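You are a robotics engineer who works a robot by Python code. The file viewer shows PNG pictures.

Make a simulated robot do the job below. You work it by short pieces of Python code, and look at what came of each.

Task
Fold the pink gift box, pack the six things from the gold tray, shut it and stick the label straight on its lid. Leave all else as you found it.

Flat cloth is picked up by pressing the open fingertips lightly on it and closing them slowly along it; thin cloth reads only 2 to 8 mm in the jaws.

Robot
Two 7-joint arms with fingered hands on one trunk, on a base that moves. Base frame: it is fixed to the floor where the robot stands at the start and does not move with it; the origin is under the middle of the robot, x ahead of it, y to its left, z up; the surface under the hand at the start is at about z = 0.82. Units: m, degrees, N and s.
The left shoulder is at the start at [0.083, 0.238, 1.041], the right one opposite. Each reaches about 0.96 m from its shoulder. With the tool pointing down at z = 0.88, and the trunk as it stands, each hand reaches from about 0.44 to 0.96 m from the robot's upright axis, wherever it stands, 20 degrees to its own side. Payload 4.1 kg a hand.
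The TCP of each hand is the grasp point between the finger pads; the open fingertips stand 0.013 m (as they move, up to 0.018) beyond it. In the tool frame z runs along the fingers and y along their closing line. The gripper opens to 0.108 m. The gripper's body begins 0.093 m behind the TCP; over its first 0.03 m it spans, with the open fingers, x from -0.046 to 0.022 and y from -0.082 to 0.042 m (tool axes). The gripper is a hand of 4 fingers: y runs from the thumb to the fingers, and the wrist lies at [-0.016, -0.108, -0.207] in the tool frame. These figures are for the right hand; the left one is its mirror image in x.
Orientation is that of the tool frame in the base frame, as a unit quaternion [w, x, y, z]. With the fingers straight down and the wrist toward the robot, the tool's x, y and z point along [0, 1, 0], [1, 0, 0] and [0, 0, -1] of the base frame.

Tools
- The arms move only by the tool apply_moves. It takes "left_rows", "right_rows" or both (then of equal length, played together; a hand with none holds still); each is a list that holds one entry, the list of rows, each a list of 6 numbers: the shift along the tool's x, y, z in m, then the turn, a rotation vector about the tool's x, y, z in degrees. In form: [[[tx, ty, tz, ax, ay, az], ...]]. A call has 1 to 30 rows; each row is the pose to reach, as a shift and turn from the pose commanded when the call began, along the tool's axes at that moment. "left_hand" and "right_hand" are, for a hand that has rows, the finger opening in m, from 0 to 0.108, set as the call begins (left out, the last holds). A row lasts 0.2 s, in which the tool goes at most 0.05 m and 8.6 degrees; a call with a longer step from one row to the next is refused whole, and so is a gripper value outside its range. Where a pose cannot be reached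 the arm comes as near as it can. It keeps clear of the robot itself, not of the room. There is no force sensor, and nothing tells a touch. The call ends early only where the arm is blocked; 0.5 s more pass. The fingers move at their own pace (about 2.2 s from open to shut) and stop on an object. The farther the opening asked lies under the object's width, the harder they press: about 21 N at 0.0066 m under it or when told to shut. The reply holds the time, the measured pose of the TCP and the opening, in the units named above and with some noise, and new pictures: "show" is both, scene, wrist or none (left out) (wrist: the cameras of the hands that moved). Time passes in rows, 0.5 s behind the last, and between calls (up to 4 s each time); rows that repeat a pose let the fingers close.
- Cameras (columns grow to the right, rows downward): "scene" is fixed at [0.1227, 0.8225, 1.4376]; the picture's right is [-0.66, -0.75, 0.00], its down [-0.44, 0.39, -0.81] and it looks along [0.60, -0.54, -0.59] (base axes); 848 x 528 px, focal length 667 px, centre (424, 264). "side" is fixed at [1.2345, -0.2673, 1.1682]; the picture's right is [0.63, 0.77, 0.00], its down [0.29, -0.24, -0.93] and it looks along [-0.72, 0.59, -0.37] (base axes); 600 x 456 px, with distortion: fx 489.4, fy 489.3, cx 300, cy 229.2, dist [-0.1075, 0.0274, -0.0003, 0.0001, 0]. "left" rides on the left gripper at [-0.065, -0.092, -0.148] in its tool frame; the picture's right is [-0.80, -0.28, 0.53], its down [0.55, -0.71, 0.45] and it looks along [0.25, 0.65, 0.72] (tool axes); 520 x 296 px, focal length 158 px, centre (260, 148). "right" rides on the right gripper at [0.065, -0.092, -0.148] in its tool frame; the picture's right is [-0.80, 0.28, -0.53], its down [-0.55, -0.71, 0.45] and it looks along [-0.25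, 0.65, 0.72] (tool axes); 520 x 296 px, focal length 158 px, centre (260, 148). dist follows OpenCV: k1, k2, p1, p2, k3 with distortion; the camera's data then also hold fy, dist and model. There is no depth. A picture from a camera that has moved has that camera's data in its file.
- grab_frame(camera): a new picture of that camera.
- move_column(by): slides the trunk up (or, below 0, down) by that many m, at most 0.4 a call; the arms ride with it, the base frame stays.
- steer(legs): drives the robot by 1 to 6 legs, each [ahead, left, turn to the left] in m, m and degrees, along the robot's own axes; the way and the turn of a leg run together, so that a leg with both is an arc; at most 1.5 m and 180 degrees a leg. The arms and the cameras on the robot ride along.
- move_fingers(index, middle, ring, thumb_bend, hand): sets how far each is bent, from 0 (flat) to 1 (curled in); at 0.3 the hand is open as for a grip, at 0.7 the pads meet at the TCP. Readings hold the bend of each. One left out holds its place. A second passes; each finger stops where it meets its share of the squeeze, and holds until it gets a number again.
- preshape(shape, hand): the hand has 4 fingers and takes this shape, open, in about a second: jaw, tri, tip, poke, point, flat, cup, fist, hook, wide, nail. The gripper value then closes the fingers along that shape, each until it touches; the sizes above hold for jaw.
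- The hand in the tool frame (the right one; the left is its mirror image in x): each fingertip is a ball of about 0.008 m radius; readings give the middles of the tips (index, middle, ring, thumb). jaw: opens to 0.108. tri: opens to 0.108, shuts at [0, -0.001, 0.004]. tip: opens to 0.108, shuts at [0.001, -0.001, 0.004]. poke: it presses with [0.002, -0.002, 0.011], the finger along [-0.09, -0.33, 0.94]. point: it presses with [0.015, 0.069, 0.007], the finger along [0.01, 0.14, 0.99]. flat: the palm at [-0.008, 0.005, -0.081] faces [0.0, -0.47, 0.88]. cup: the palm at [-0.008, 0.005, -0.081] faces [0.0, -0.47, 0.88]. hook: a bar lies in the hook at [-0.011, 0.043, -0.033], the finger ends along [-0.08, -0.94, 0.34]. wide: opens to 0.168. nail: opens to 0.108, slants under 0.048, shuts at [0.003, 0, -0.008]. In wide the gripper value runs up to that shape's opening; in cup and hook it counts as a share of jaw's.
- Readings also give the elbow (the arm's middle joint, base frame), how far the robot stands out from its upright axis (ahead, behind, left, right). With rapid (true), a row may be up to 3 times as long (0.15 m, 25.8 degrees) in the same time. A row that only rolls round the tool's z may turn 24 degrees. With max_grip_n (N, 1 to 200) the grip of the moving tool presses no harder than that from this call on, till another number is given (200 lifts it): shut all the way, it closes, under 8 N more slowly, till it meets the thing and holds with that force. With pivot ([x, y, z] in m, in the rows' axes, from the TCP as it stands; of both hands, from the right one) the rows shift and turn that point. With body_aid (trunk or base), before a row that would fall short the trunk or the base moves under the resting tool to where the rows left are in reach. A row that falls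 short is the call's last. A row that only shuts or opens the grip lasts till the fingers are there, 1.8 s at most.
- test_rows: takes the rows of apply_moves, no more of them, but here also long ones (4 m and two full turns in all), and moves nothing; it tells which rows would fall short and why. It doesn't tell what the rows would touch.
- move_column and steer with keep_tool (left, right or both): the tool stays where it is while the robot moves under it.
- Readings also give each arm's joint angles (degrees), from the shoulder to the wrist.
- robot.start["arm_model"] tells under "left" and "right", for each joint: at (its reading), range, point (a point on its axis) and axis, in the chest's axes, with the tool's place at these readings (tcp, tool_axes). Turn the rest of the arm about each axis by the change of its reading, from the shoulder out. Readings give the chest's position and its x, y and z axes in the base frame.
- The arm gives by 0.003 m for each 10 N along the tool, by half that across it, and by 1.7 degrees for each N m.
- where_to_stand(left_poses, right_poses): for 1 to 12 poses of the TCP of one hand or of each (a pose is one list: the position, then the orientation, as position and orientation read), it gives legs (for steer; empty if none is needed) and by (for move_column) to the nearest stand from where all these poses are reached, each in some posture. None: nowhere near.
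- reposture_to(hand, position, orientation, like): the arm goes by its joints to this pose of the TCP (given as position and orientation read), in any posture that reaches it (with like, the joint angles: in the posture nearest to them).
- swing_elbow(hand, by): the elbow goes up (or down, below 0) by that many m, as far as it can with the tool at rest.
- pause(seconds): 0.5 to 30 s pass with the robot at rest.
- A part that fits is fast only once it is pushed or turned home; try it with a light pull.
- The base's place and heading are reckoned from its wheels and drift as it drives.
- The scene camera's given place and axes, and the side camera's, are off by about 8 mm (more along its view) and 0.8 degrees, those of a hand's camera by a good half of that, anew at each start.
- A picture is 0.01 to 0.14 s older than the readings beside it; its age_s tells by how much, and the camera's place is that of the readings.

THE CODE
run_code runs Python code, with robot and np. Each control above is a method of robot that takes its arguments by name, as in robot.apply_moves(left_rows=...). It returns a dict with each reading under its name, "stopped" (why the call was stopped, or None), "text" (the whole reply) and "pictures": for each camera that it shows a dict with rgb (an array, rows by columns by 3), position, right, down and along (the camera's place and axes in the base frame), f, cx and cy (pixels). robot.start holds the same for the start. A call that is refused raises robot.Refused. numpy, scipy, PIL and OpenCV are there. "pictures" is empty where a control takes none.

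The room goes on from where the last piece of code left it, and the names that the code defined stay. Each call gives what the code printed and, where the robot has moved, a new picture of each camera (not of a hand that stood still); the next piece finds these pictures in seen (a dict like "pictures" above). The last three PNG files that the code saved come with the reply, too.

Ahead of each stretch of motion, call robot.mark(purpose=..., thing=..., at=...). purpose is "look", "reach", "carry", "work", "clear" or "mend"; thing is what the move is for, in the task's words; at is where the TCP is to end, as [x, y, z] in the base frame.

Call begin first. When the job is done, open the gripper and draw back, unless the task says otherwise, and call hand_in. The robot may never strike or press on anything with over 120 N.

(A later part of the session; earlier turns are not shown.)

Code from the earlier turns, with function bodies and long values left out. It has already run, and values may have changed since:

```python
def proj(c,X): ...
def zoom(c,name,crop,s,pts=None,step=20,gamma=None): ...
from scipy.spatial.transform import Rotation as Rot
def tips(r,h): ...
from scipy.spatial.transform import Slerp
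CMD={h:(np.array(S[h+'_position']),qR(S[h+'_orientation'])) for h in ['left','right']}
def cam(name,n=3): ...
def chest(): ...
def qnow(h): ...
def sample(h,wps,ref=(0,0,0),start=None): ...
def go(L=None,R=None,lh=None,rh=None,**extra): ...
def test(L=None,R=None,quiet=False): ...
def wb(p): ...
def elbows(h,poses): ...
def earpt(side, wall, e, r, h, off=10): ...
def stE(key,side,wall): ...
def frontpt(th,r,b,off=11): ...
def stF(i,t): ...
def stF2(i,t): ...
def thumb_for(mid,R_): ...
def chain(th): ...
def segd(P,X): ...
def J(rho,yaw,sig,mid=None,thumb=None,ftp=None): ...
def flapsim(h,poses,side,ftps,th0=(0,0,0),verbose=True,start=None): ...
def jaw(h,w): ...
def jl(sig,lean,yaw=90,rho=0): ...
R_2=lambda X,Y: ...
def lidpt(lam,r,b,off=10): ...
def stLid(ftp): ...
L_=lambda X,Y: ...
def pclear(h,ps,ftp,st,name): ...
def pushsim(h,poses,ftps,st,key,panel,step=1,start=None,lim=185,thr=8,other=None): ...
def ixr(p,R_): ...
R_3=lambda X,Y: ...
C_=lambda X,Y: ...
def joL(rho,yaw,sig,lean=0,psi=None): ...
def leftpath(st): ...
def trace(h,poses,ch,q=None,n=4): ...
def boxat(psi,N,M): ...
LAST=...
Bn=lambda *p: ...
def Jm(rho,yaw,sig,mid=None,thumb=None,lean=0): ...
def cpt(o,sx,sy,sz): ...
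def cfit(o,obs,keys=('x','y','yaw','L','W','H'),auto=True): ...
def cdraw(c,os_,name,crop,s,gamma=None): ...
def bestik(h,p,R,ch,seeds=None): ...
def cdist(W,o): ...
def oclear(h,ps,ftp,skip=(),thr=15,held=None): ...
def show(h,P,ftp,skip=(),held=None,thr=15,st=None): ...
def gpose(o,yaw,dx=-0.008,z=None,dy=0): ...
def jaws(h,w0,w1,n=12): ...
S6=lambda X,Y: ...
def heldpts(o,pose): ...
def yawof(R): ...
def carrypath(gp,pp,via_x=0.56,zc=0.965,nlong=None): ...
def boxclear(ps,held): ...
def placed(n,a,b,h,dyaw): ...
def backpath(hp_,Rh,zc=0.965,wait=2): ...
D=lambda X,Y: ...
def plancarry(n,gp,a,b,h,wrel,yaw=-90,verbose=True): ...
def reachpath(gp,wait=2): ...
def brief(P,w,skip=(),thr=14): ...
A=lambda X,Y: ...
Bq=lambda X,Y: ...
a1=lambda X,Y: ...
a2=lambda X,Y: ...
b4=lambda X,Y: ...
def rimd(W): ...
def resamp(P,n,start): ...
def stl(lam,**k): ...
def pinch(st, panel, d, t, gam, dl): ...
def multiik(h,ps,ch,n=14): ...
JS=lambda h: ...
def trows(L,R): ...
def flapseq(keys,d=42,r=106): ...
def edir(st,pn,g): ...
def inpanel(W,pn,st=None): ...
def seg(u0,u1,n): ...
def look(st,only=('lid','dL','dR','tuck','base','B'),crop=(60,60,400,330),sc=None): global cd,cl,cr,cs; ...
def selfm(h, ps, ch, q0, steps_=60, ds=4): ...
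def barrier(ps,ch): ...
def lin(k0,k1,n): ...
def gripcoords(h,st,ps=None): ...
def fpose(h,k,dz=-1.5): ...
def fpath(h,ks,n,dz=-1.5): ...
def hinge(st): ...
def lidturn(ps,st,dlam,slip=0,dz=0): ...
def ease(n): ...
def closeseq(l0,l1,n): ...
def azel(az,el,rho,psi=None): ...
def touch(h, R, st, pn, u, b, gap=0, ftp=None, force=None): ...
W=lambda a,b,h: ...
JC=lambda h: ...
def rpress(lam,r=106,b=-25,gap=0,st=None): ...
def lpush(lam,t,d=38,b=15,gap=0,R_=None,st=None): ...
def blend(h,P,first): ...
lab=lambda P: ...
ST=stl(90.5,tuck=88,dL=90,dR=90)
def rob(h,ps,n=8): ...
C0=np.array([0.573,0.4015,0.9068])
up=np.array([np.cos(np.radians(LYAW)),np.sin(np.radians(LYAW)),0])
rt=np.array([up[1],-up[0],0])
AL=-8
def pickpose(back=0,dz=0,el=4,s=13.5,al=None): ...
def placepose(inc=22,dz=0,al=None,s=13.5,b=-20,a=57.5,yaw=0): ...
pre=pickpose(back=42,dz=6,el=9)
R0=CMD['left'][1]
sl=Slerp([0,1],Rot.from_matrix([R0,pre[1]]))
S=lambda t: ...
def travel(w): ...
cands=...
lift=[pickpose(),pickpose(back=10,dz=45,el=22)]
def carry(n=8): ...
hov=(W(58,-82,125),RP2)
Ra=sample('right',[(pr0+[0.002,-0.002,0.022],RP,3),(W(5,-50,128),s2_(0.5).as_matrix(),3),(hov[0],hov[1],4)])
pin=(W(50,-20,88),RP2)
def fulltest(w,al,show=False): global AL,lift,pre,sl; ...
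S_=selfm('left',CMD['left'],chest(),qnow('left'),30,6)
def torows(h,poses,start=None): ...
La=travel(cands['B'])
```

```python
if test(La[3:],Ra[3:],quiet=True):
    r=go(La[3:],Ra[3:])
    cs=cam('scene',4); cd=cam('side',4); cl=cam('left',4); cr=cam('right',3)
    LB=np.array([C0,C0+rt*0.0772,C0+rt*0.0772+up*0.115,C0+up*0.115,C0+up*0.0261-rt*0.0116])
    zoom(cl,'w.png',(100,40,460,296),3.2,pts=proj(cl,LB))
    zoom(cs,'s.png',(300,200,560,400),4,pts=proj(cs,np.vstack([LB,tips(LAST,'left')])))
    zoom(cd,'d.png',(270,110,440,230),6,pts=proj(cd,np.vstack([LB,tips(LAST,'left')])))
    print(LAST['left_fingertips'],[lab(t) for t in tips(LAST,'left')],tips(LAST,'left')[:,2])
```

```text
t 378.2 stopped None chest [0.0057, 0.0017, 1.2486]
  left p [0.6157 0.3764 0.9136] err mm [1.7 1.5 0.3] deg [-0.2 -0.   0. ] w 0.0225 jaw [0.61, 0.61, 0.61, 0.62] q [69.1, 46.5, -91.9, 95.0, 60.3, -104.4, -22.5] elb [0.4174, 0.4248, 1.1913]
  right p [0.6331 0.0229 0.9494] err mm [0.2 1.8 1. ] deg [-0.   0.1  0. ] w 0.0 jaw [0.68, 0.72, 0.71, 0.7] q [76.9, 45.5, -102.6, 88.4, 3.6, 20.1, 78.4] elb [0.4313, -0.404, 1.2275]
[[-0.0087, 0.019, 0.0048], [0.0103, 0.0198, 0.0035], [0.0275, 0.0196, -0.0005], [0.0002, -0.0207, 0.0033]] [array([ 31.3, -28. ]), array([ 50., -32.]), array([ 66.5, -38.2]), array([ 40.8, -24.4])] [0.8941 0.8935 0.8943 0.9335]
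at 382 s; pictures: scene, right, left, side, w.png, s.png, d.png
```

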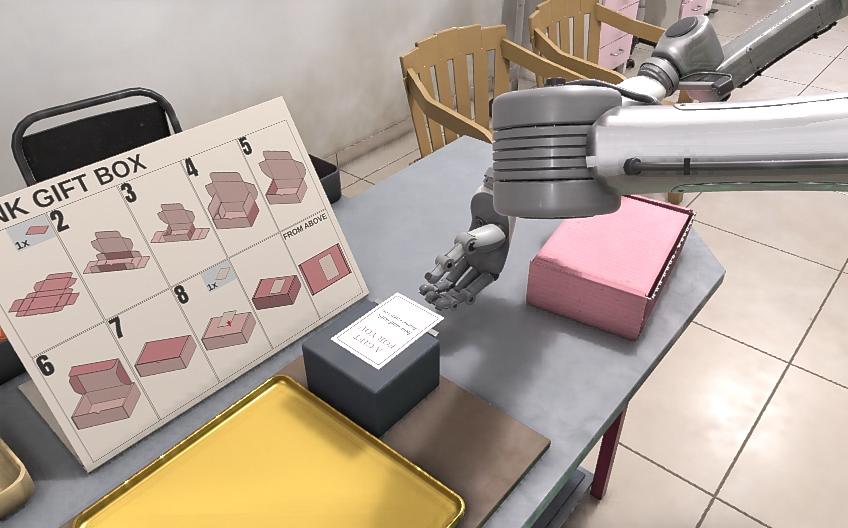

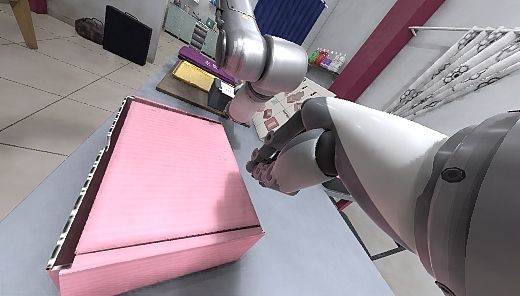

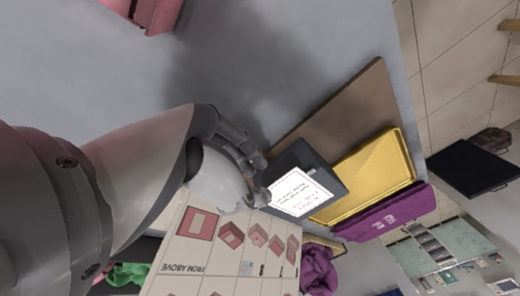

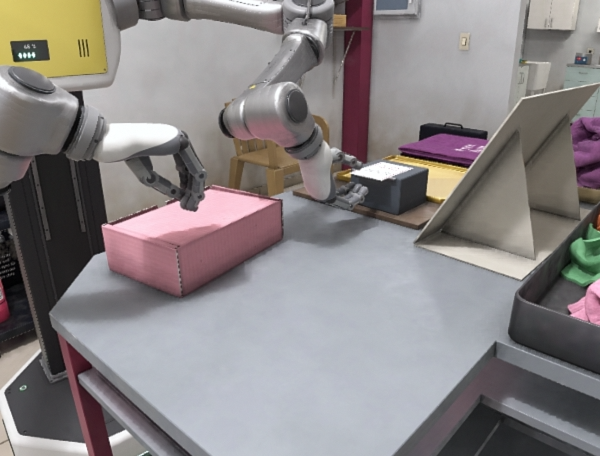

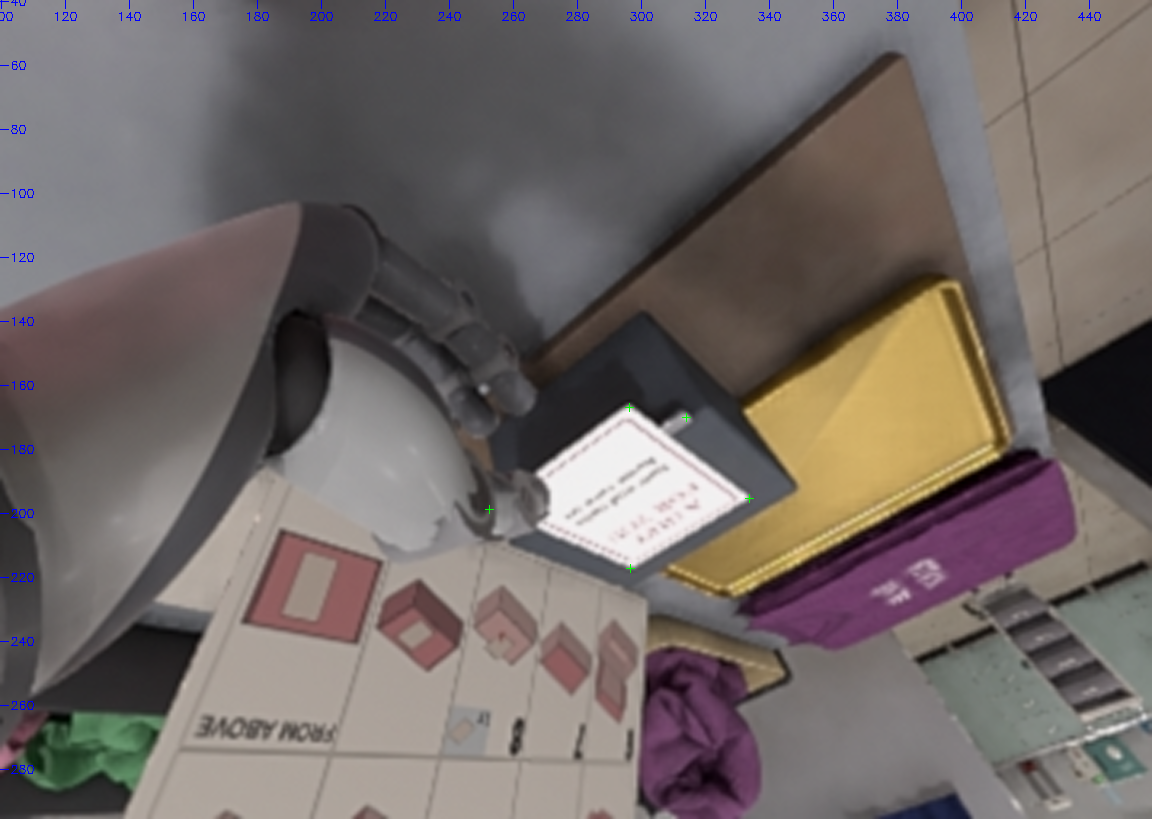

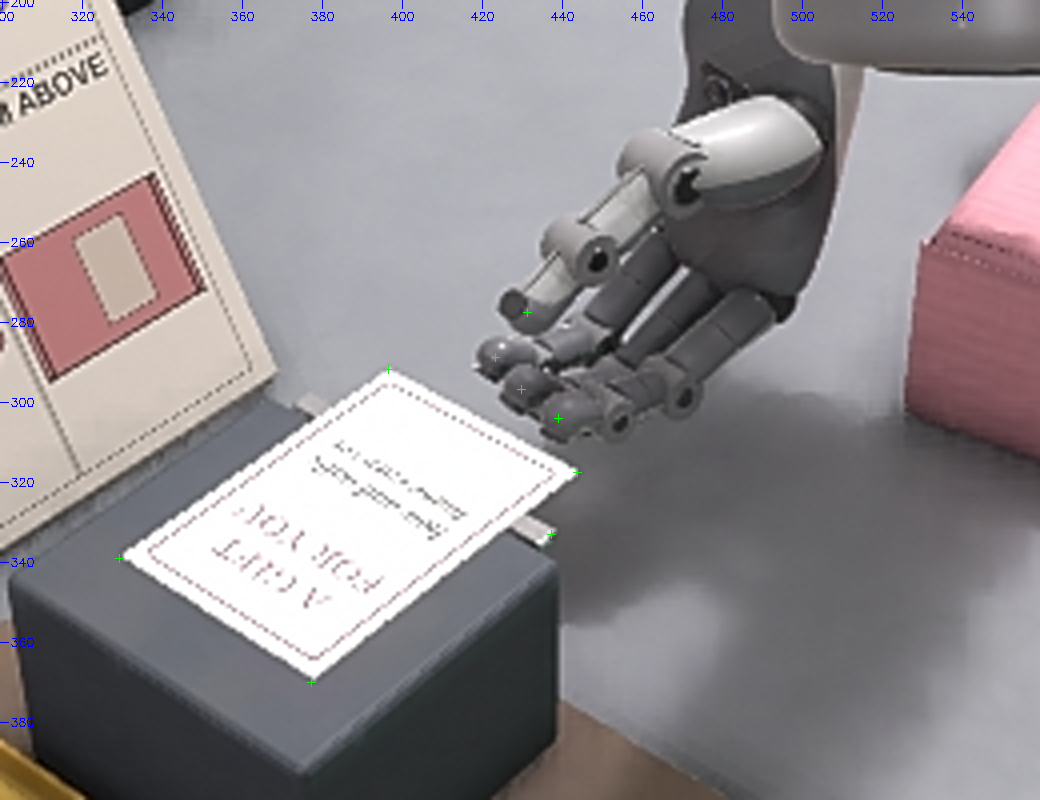

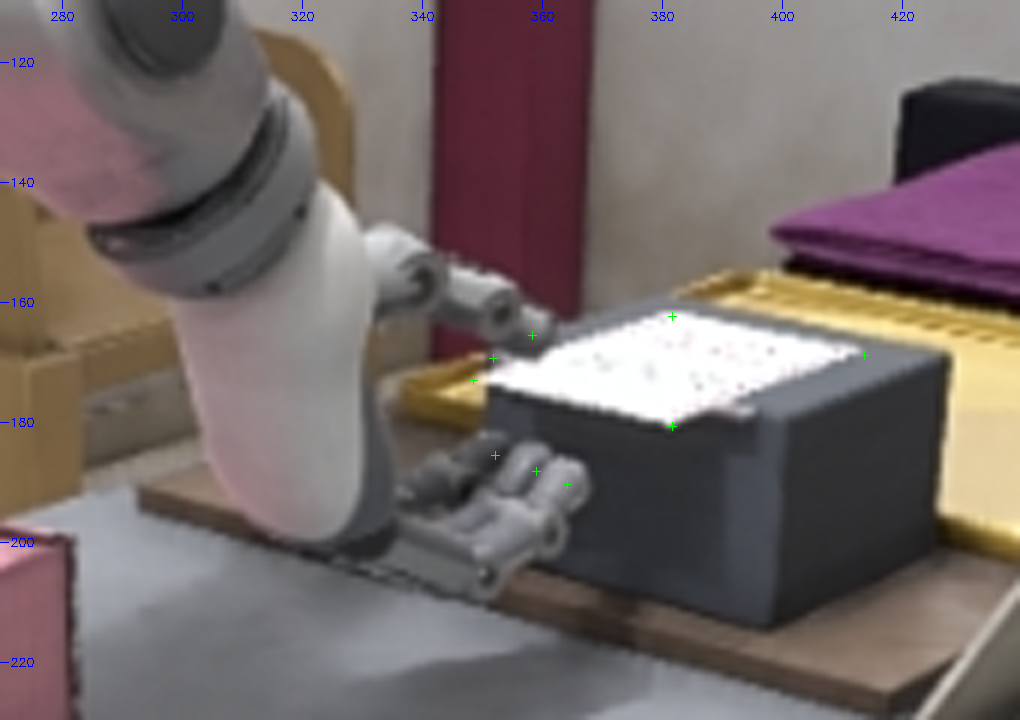

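```python
pk=pickpose(s=12,el=3,dz=-0.3)
La=sample('left',[(pickpose(back=20,dz=0.5,el=5)[0],pickpose(back=20,el=5)[1],3),(pk[0],pk[1],3)])
if test(La):
    r=go(La)
    cs=cam('scene',4); cd=cam('side',4); cl=cam('left',4)
    zoom(cl,'w.png',(180,110,400,270),5,pts=proj(cl,LB))
    zoom(cs,'s.png',(310,240,500,390),5.5,pts=proj(cs,np.vstack([LB,tips(LAST,'left')])))
    zoom(cd,'d.png',(300,130,440,225),7,pts=proj(cd,np.vstack([LB,tips(LAST,'left')])))
    print(LAST['left_fingertips'],[lab(t) for t in tips(LAST,'left')],tips(LAST,'left')[:,2])
```

```text
left 6 [0.008 1.333]
every row is in reach
t 384.6 stopped None chest [0.0058, 0.0018, 1.2486]
  left p [0.6083 0.4152 0.9059] err mm [-0.2  0.2 -0.8] deg [-0.2  0.2  0. ] w 0.0225 jaw [0.61, 0.61, 0.61, 0.62] q [67.7, 47.9, -95.5, 93.9, 56.2, -105.0, -23.2] elb [0.4094, 0.433, 1.1842]
[[-0.0087, 0.019, 0.0048], [0.0103, 0.0198, 0.0035], [0.0275, 0.0196, -0.0005], [0.0002, -0.0207, 0.0033]] [array([29.5, 13.5]), array([48.1,  9.5]), array([64.6,  3.2]), array([38.5, 13. ])] [0.8867 0.8859 0.8863 0.9264]
at 385 s; pictures: scene, left, side, w.png, s.png, d.png
```

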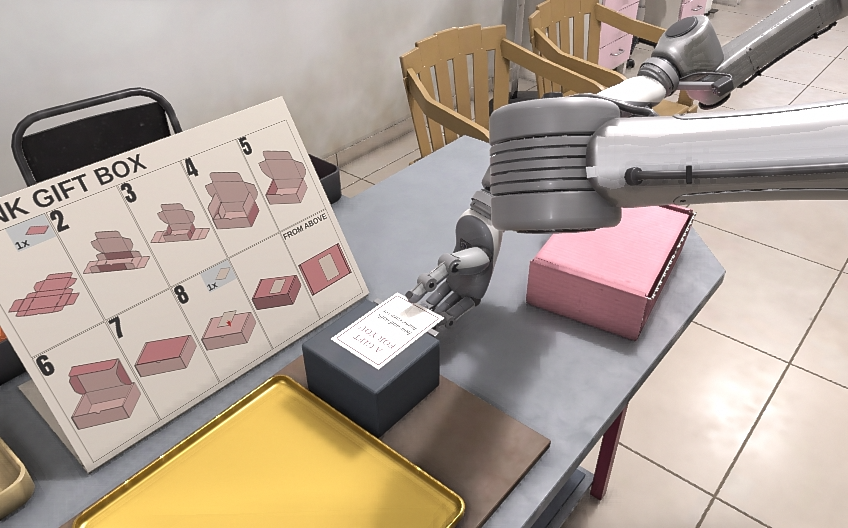

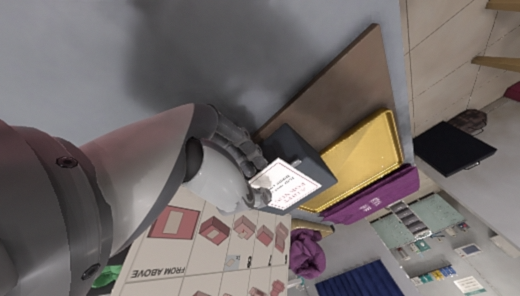

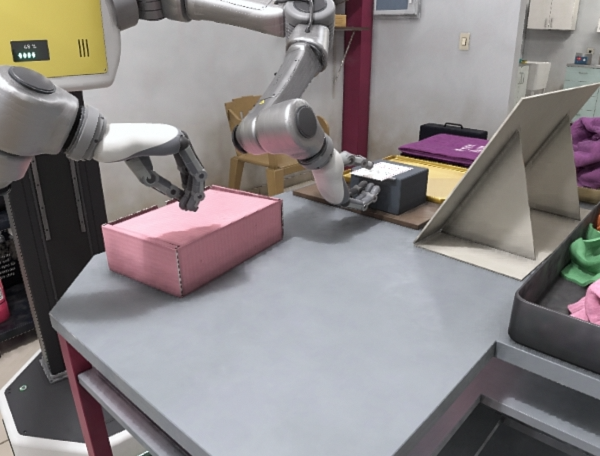

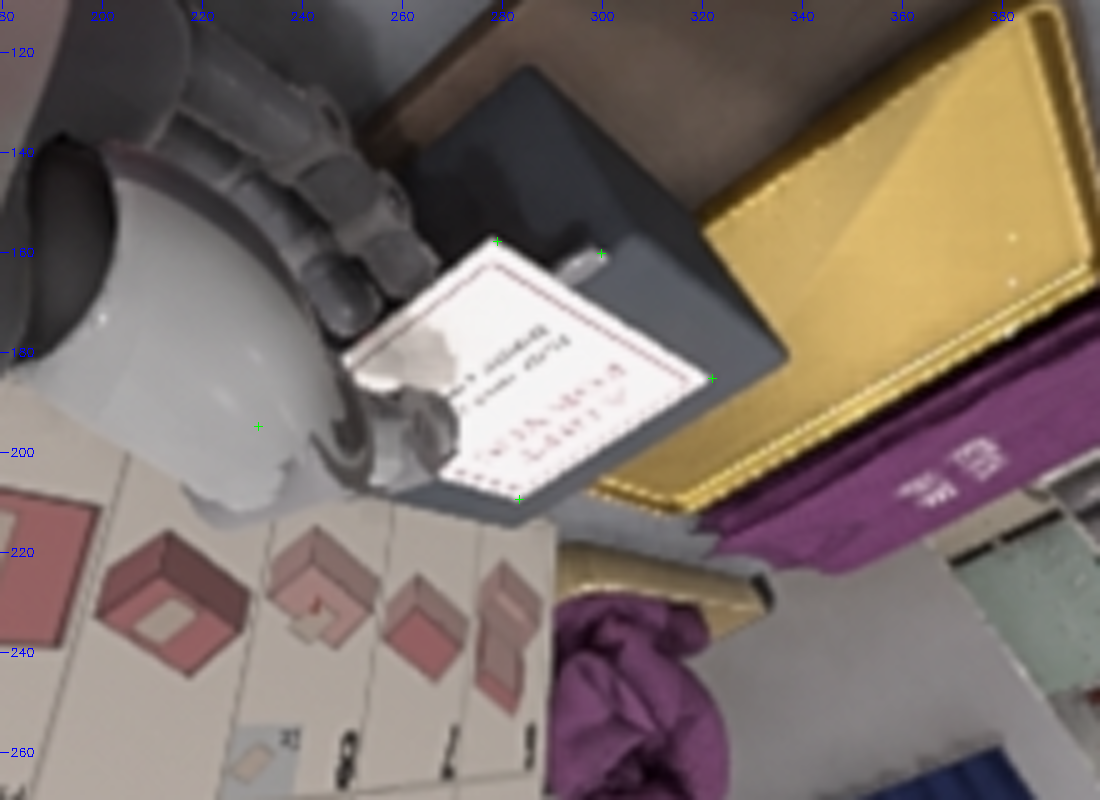

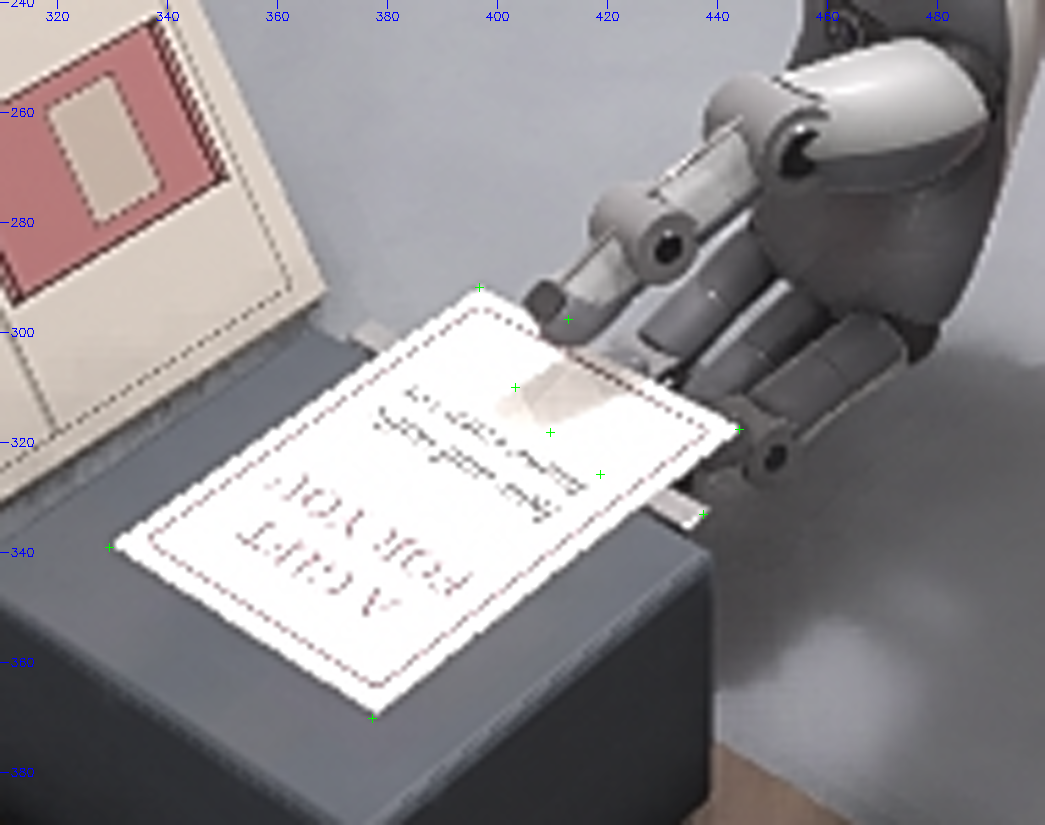

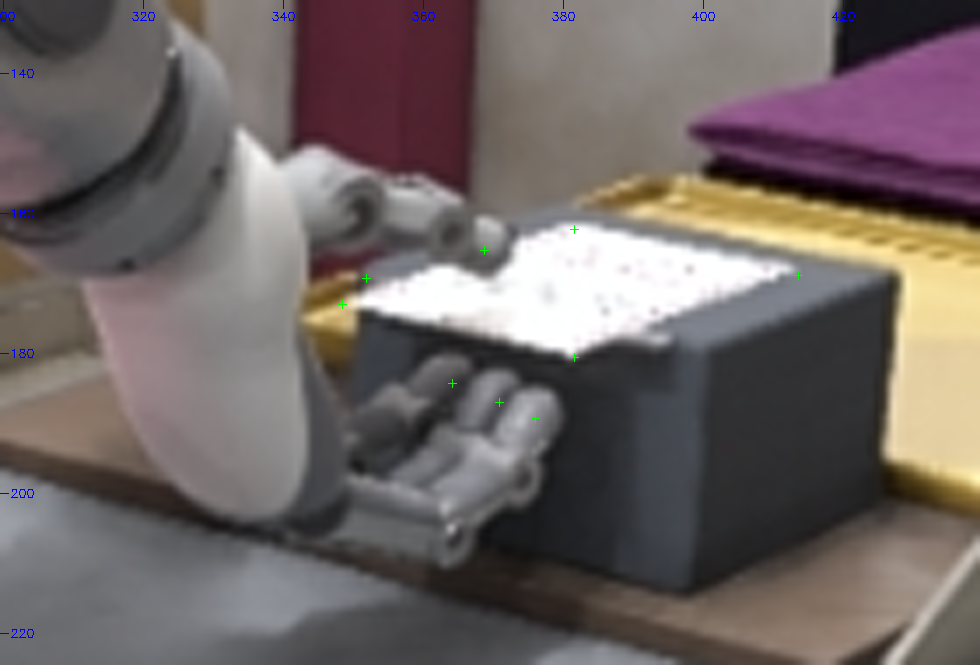

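```python
def looklab(extra=None,sc=(310,240,500,390),dc=(300,130,440,225)):
    global cs,cd,cl
    cs=cam('scene',4); cd=cam('side',4); cl=cam('left',4); P=LB[:4] if extra is None else extra
    zoom(cl,'w.png',(180,110,400,270),5,pts=proj(cl,P))
    zoom(cs,'s.png',sc,1040/(sc[2]-sc[0]),pts=proj(cs,P))
    zoom(cd,'d.png',dc,1000/(dc[2]-dc[0]),pts=proj(cd,P))
    print(LAST['left_fingertips'])
r=go([CMD['left']],None,lh=0.0,max_grip_n=10)
looklab(); print([lab(t) for t in tips(LAST,'left')],tips(LAST,'left')[:,2])
```

```text
t 386.4 stopped None chest [0.0058, 0.0017, 1.2486]
  left p [0.6083 0.4149 0.906 ] err mm [-0.2 -0.1 -0.7] deg [-0.1  0.2  0. ] w 0.0 jaw [0.69, 0.71, 0.71, 0.7] q [67.7, 47.9, -95.5, 93.9, 56.2, -105.1, -23.2] elb [0.4094, 0.433, 1.1842]
[[-0.0074, 0.0029, 0.0053], [0.0101, 0.0055, 0.0039], [0.0281, 0.0026, 0.0018], [-0.0014, -0.0091, 0.0046]]
[array([31. , 14.4]), array([48.1, 10.5]), array([65.7,  6. ]), array([37. , 13.5])] [0.9028 0.9003 0.9032 0.9148]
at 387 s; pictures: scene, left, side, w.png, s.png, d.png
```

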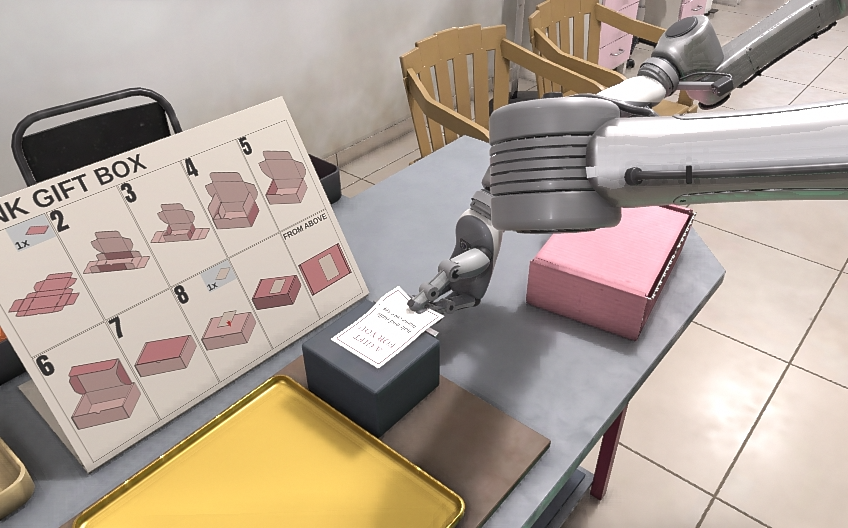

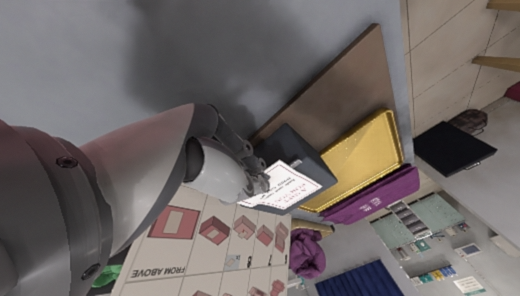

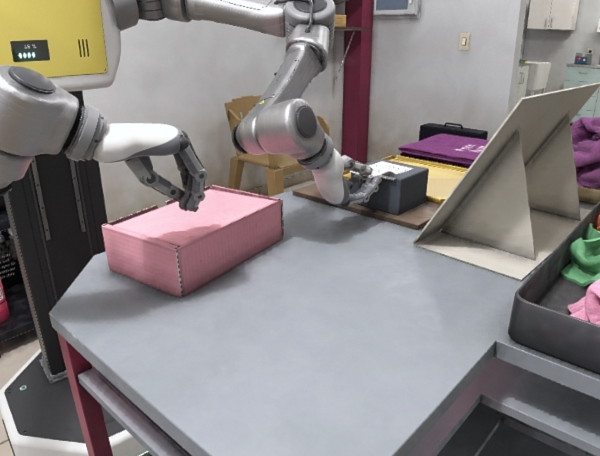

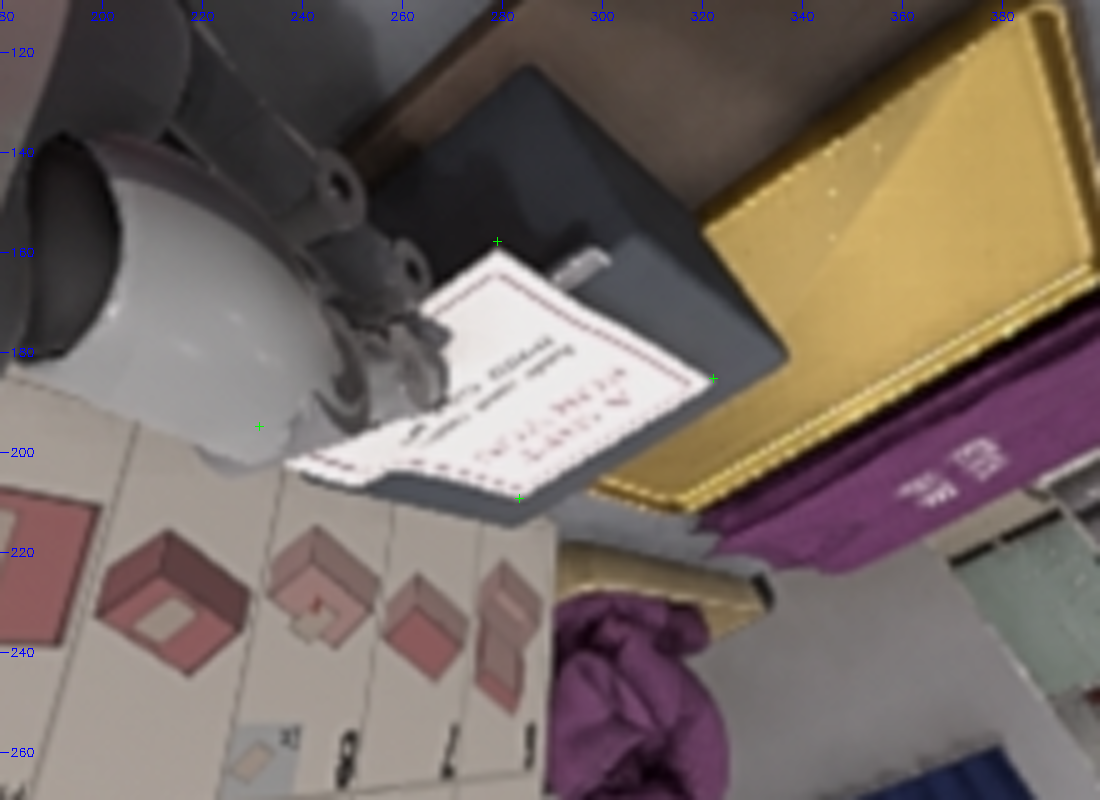

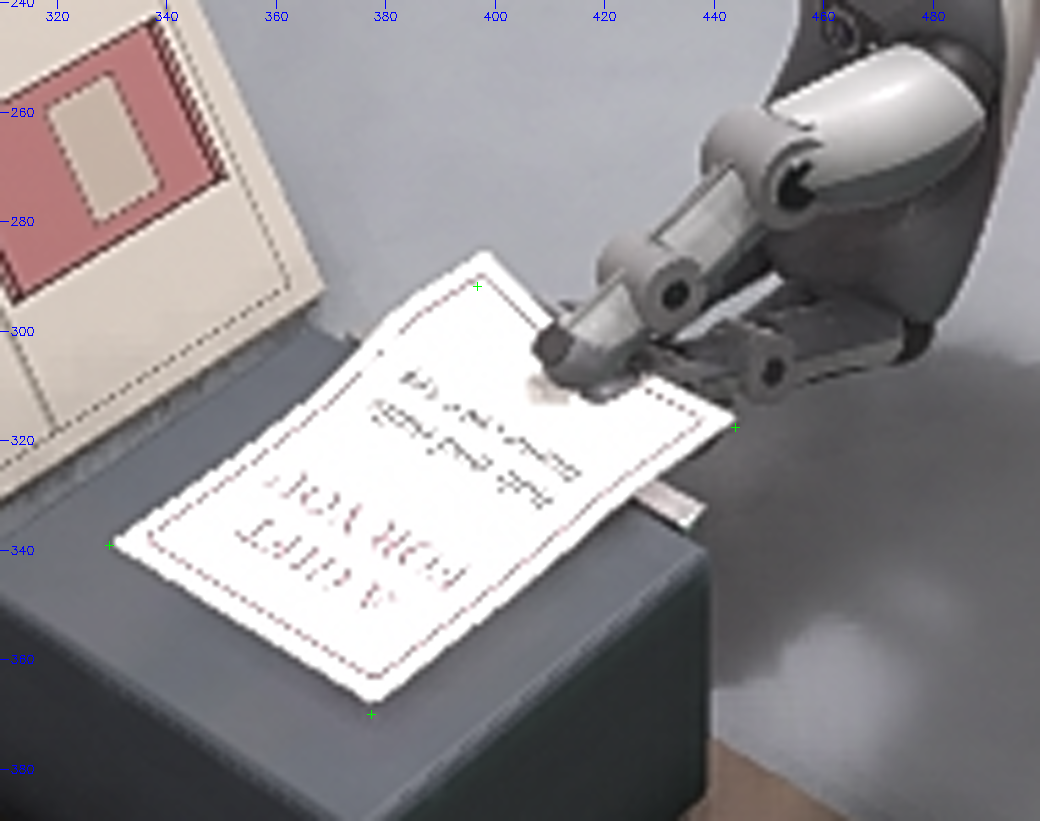

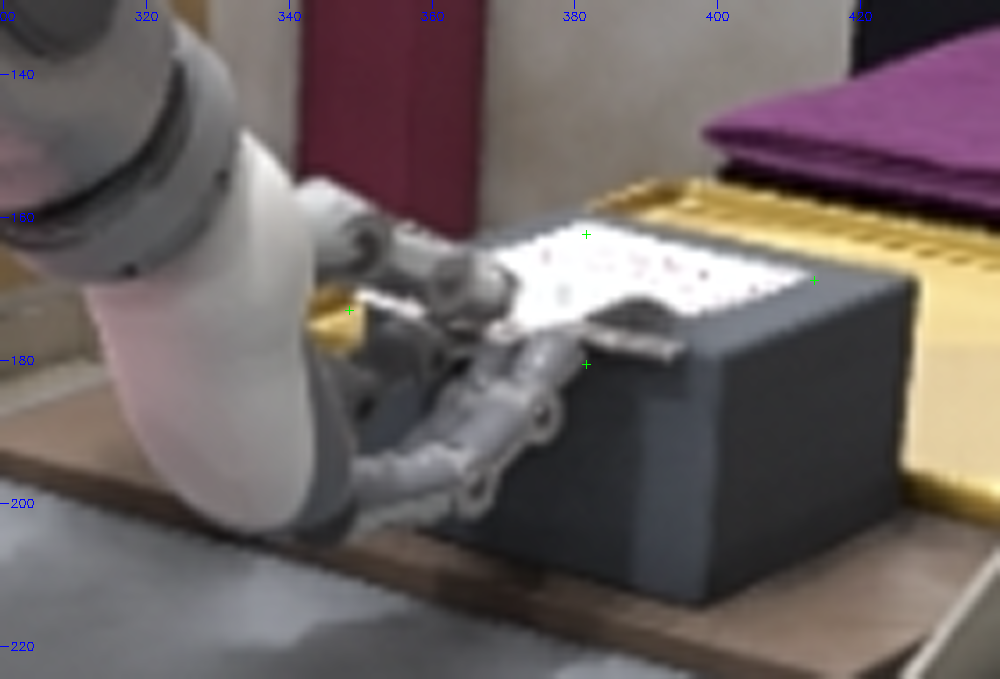

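```python
p1=pickpose(s=12,back=3,dz=20,el=12)
La=sample('left',[(p1[0],p1[1],5)])
if test(La):
    robot.mark(purpose='carry',thing='label',at=[float(v) for v in placepose()[0]])
    r=go(La); looklab()
```

```text
left 5 [0.005 2.232]
every row is in reach
t 388.5 stopped None chest [0.0058, 0.0019, 1.2486]
  left p [0.6101 0.4118 0.9271] err mm [ 1.2 -0.3 -0.4] deg [ 0.1 -0.  -0.1] w 0.0 jaw [0.7, 0.71, 0.72, 0.7] q [68.7, 52.8, -90.3, 99.0, 60.3, -101.8, -25.2] elb [0.3966, 0.4587, 1.2081]
[[-0.0081, 0.0022, 0.004], [0.0101, 0.0055, 0.0039], [0.0283, 0.001, -0.0001], [-0.0014, -0.0091, 0.0046]]
at 394 s; pictures: scene, left, side, w.png, s.png, d.png
```

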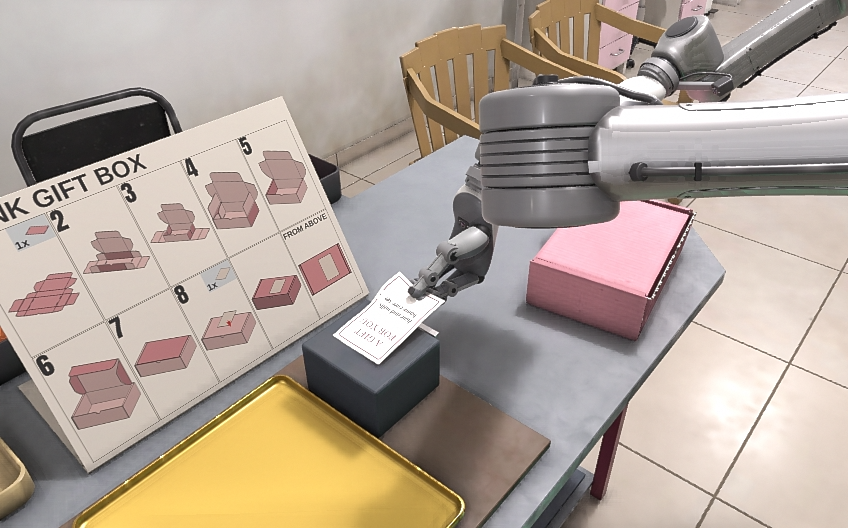

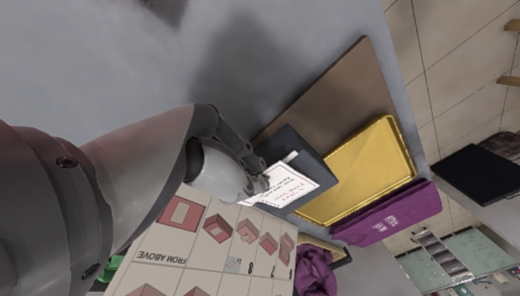

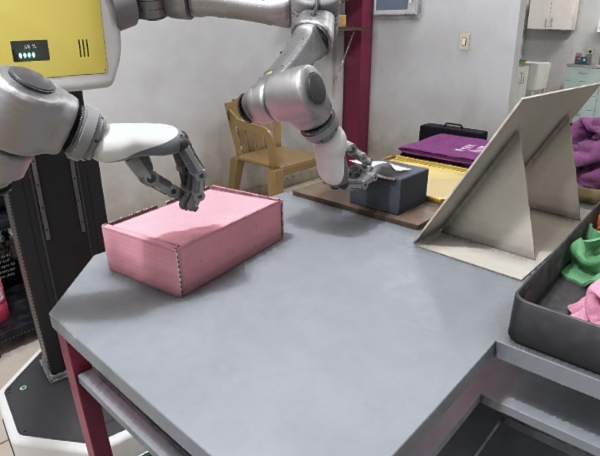

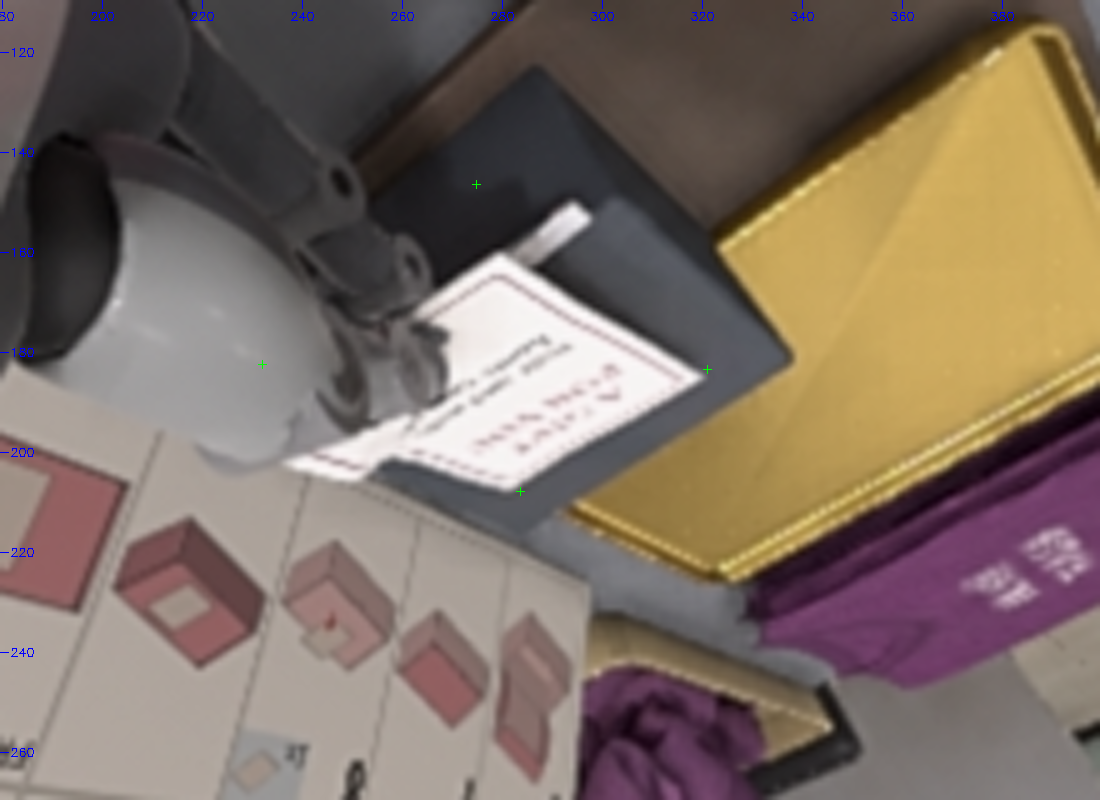

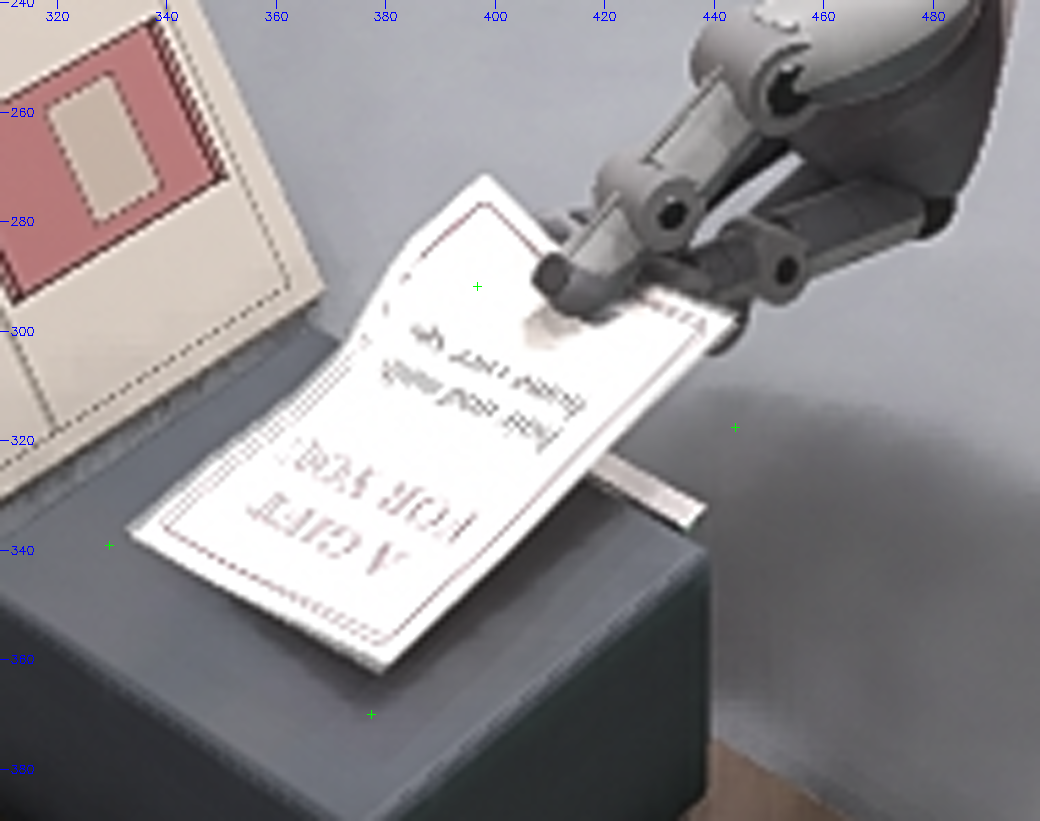

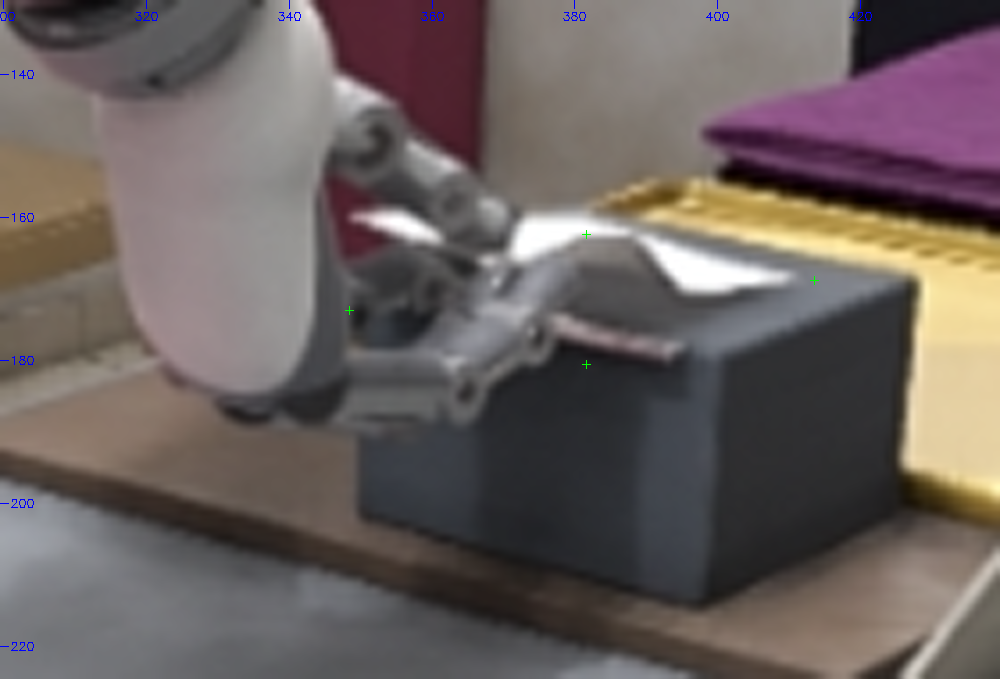

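```python
p1=pickpose(s=12,back=10,dz=55,el=16)
La=sample('left',[(p1[0],p1[1],6)])
if test(La):
    r=go(La); looklab(sc=(310,210,510,390),dc=(300,110,440,215))
```

```text
left 6 [0.007 0.815]
every row is in reach
t 397.0 stopped None chest [0.0057, 0.0011, 1.2437]
  left p [0.6099 0.405  0.9626] err mm [ 0.  -0.2 -0.2] deg [ 0.2 -0.   0.2] w 0.0 jaw [0.69, 0.71, 0.72, 0.7] q [72.6, 56.4, -88.3, 102.9, 65.8, -102.0, -26.1] elb [0.3921, 0.4706, 1.2348]
[[-0.0092, 0.0028, 0.0052], [0.0105, 0.0051, 0.0034], [0.0283, 0.001, -0.0001], [-0.0015, -0.0088, 0.0032]]
at 402 s; pictures: scene, left, side, w.png, s.png, d.png
```

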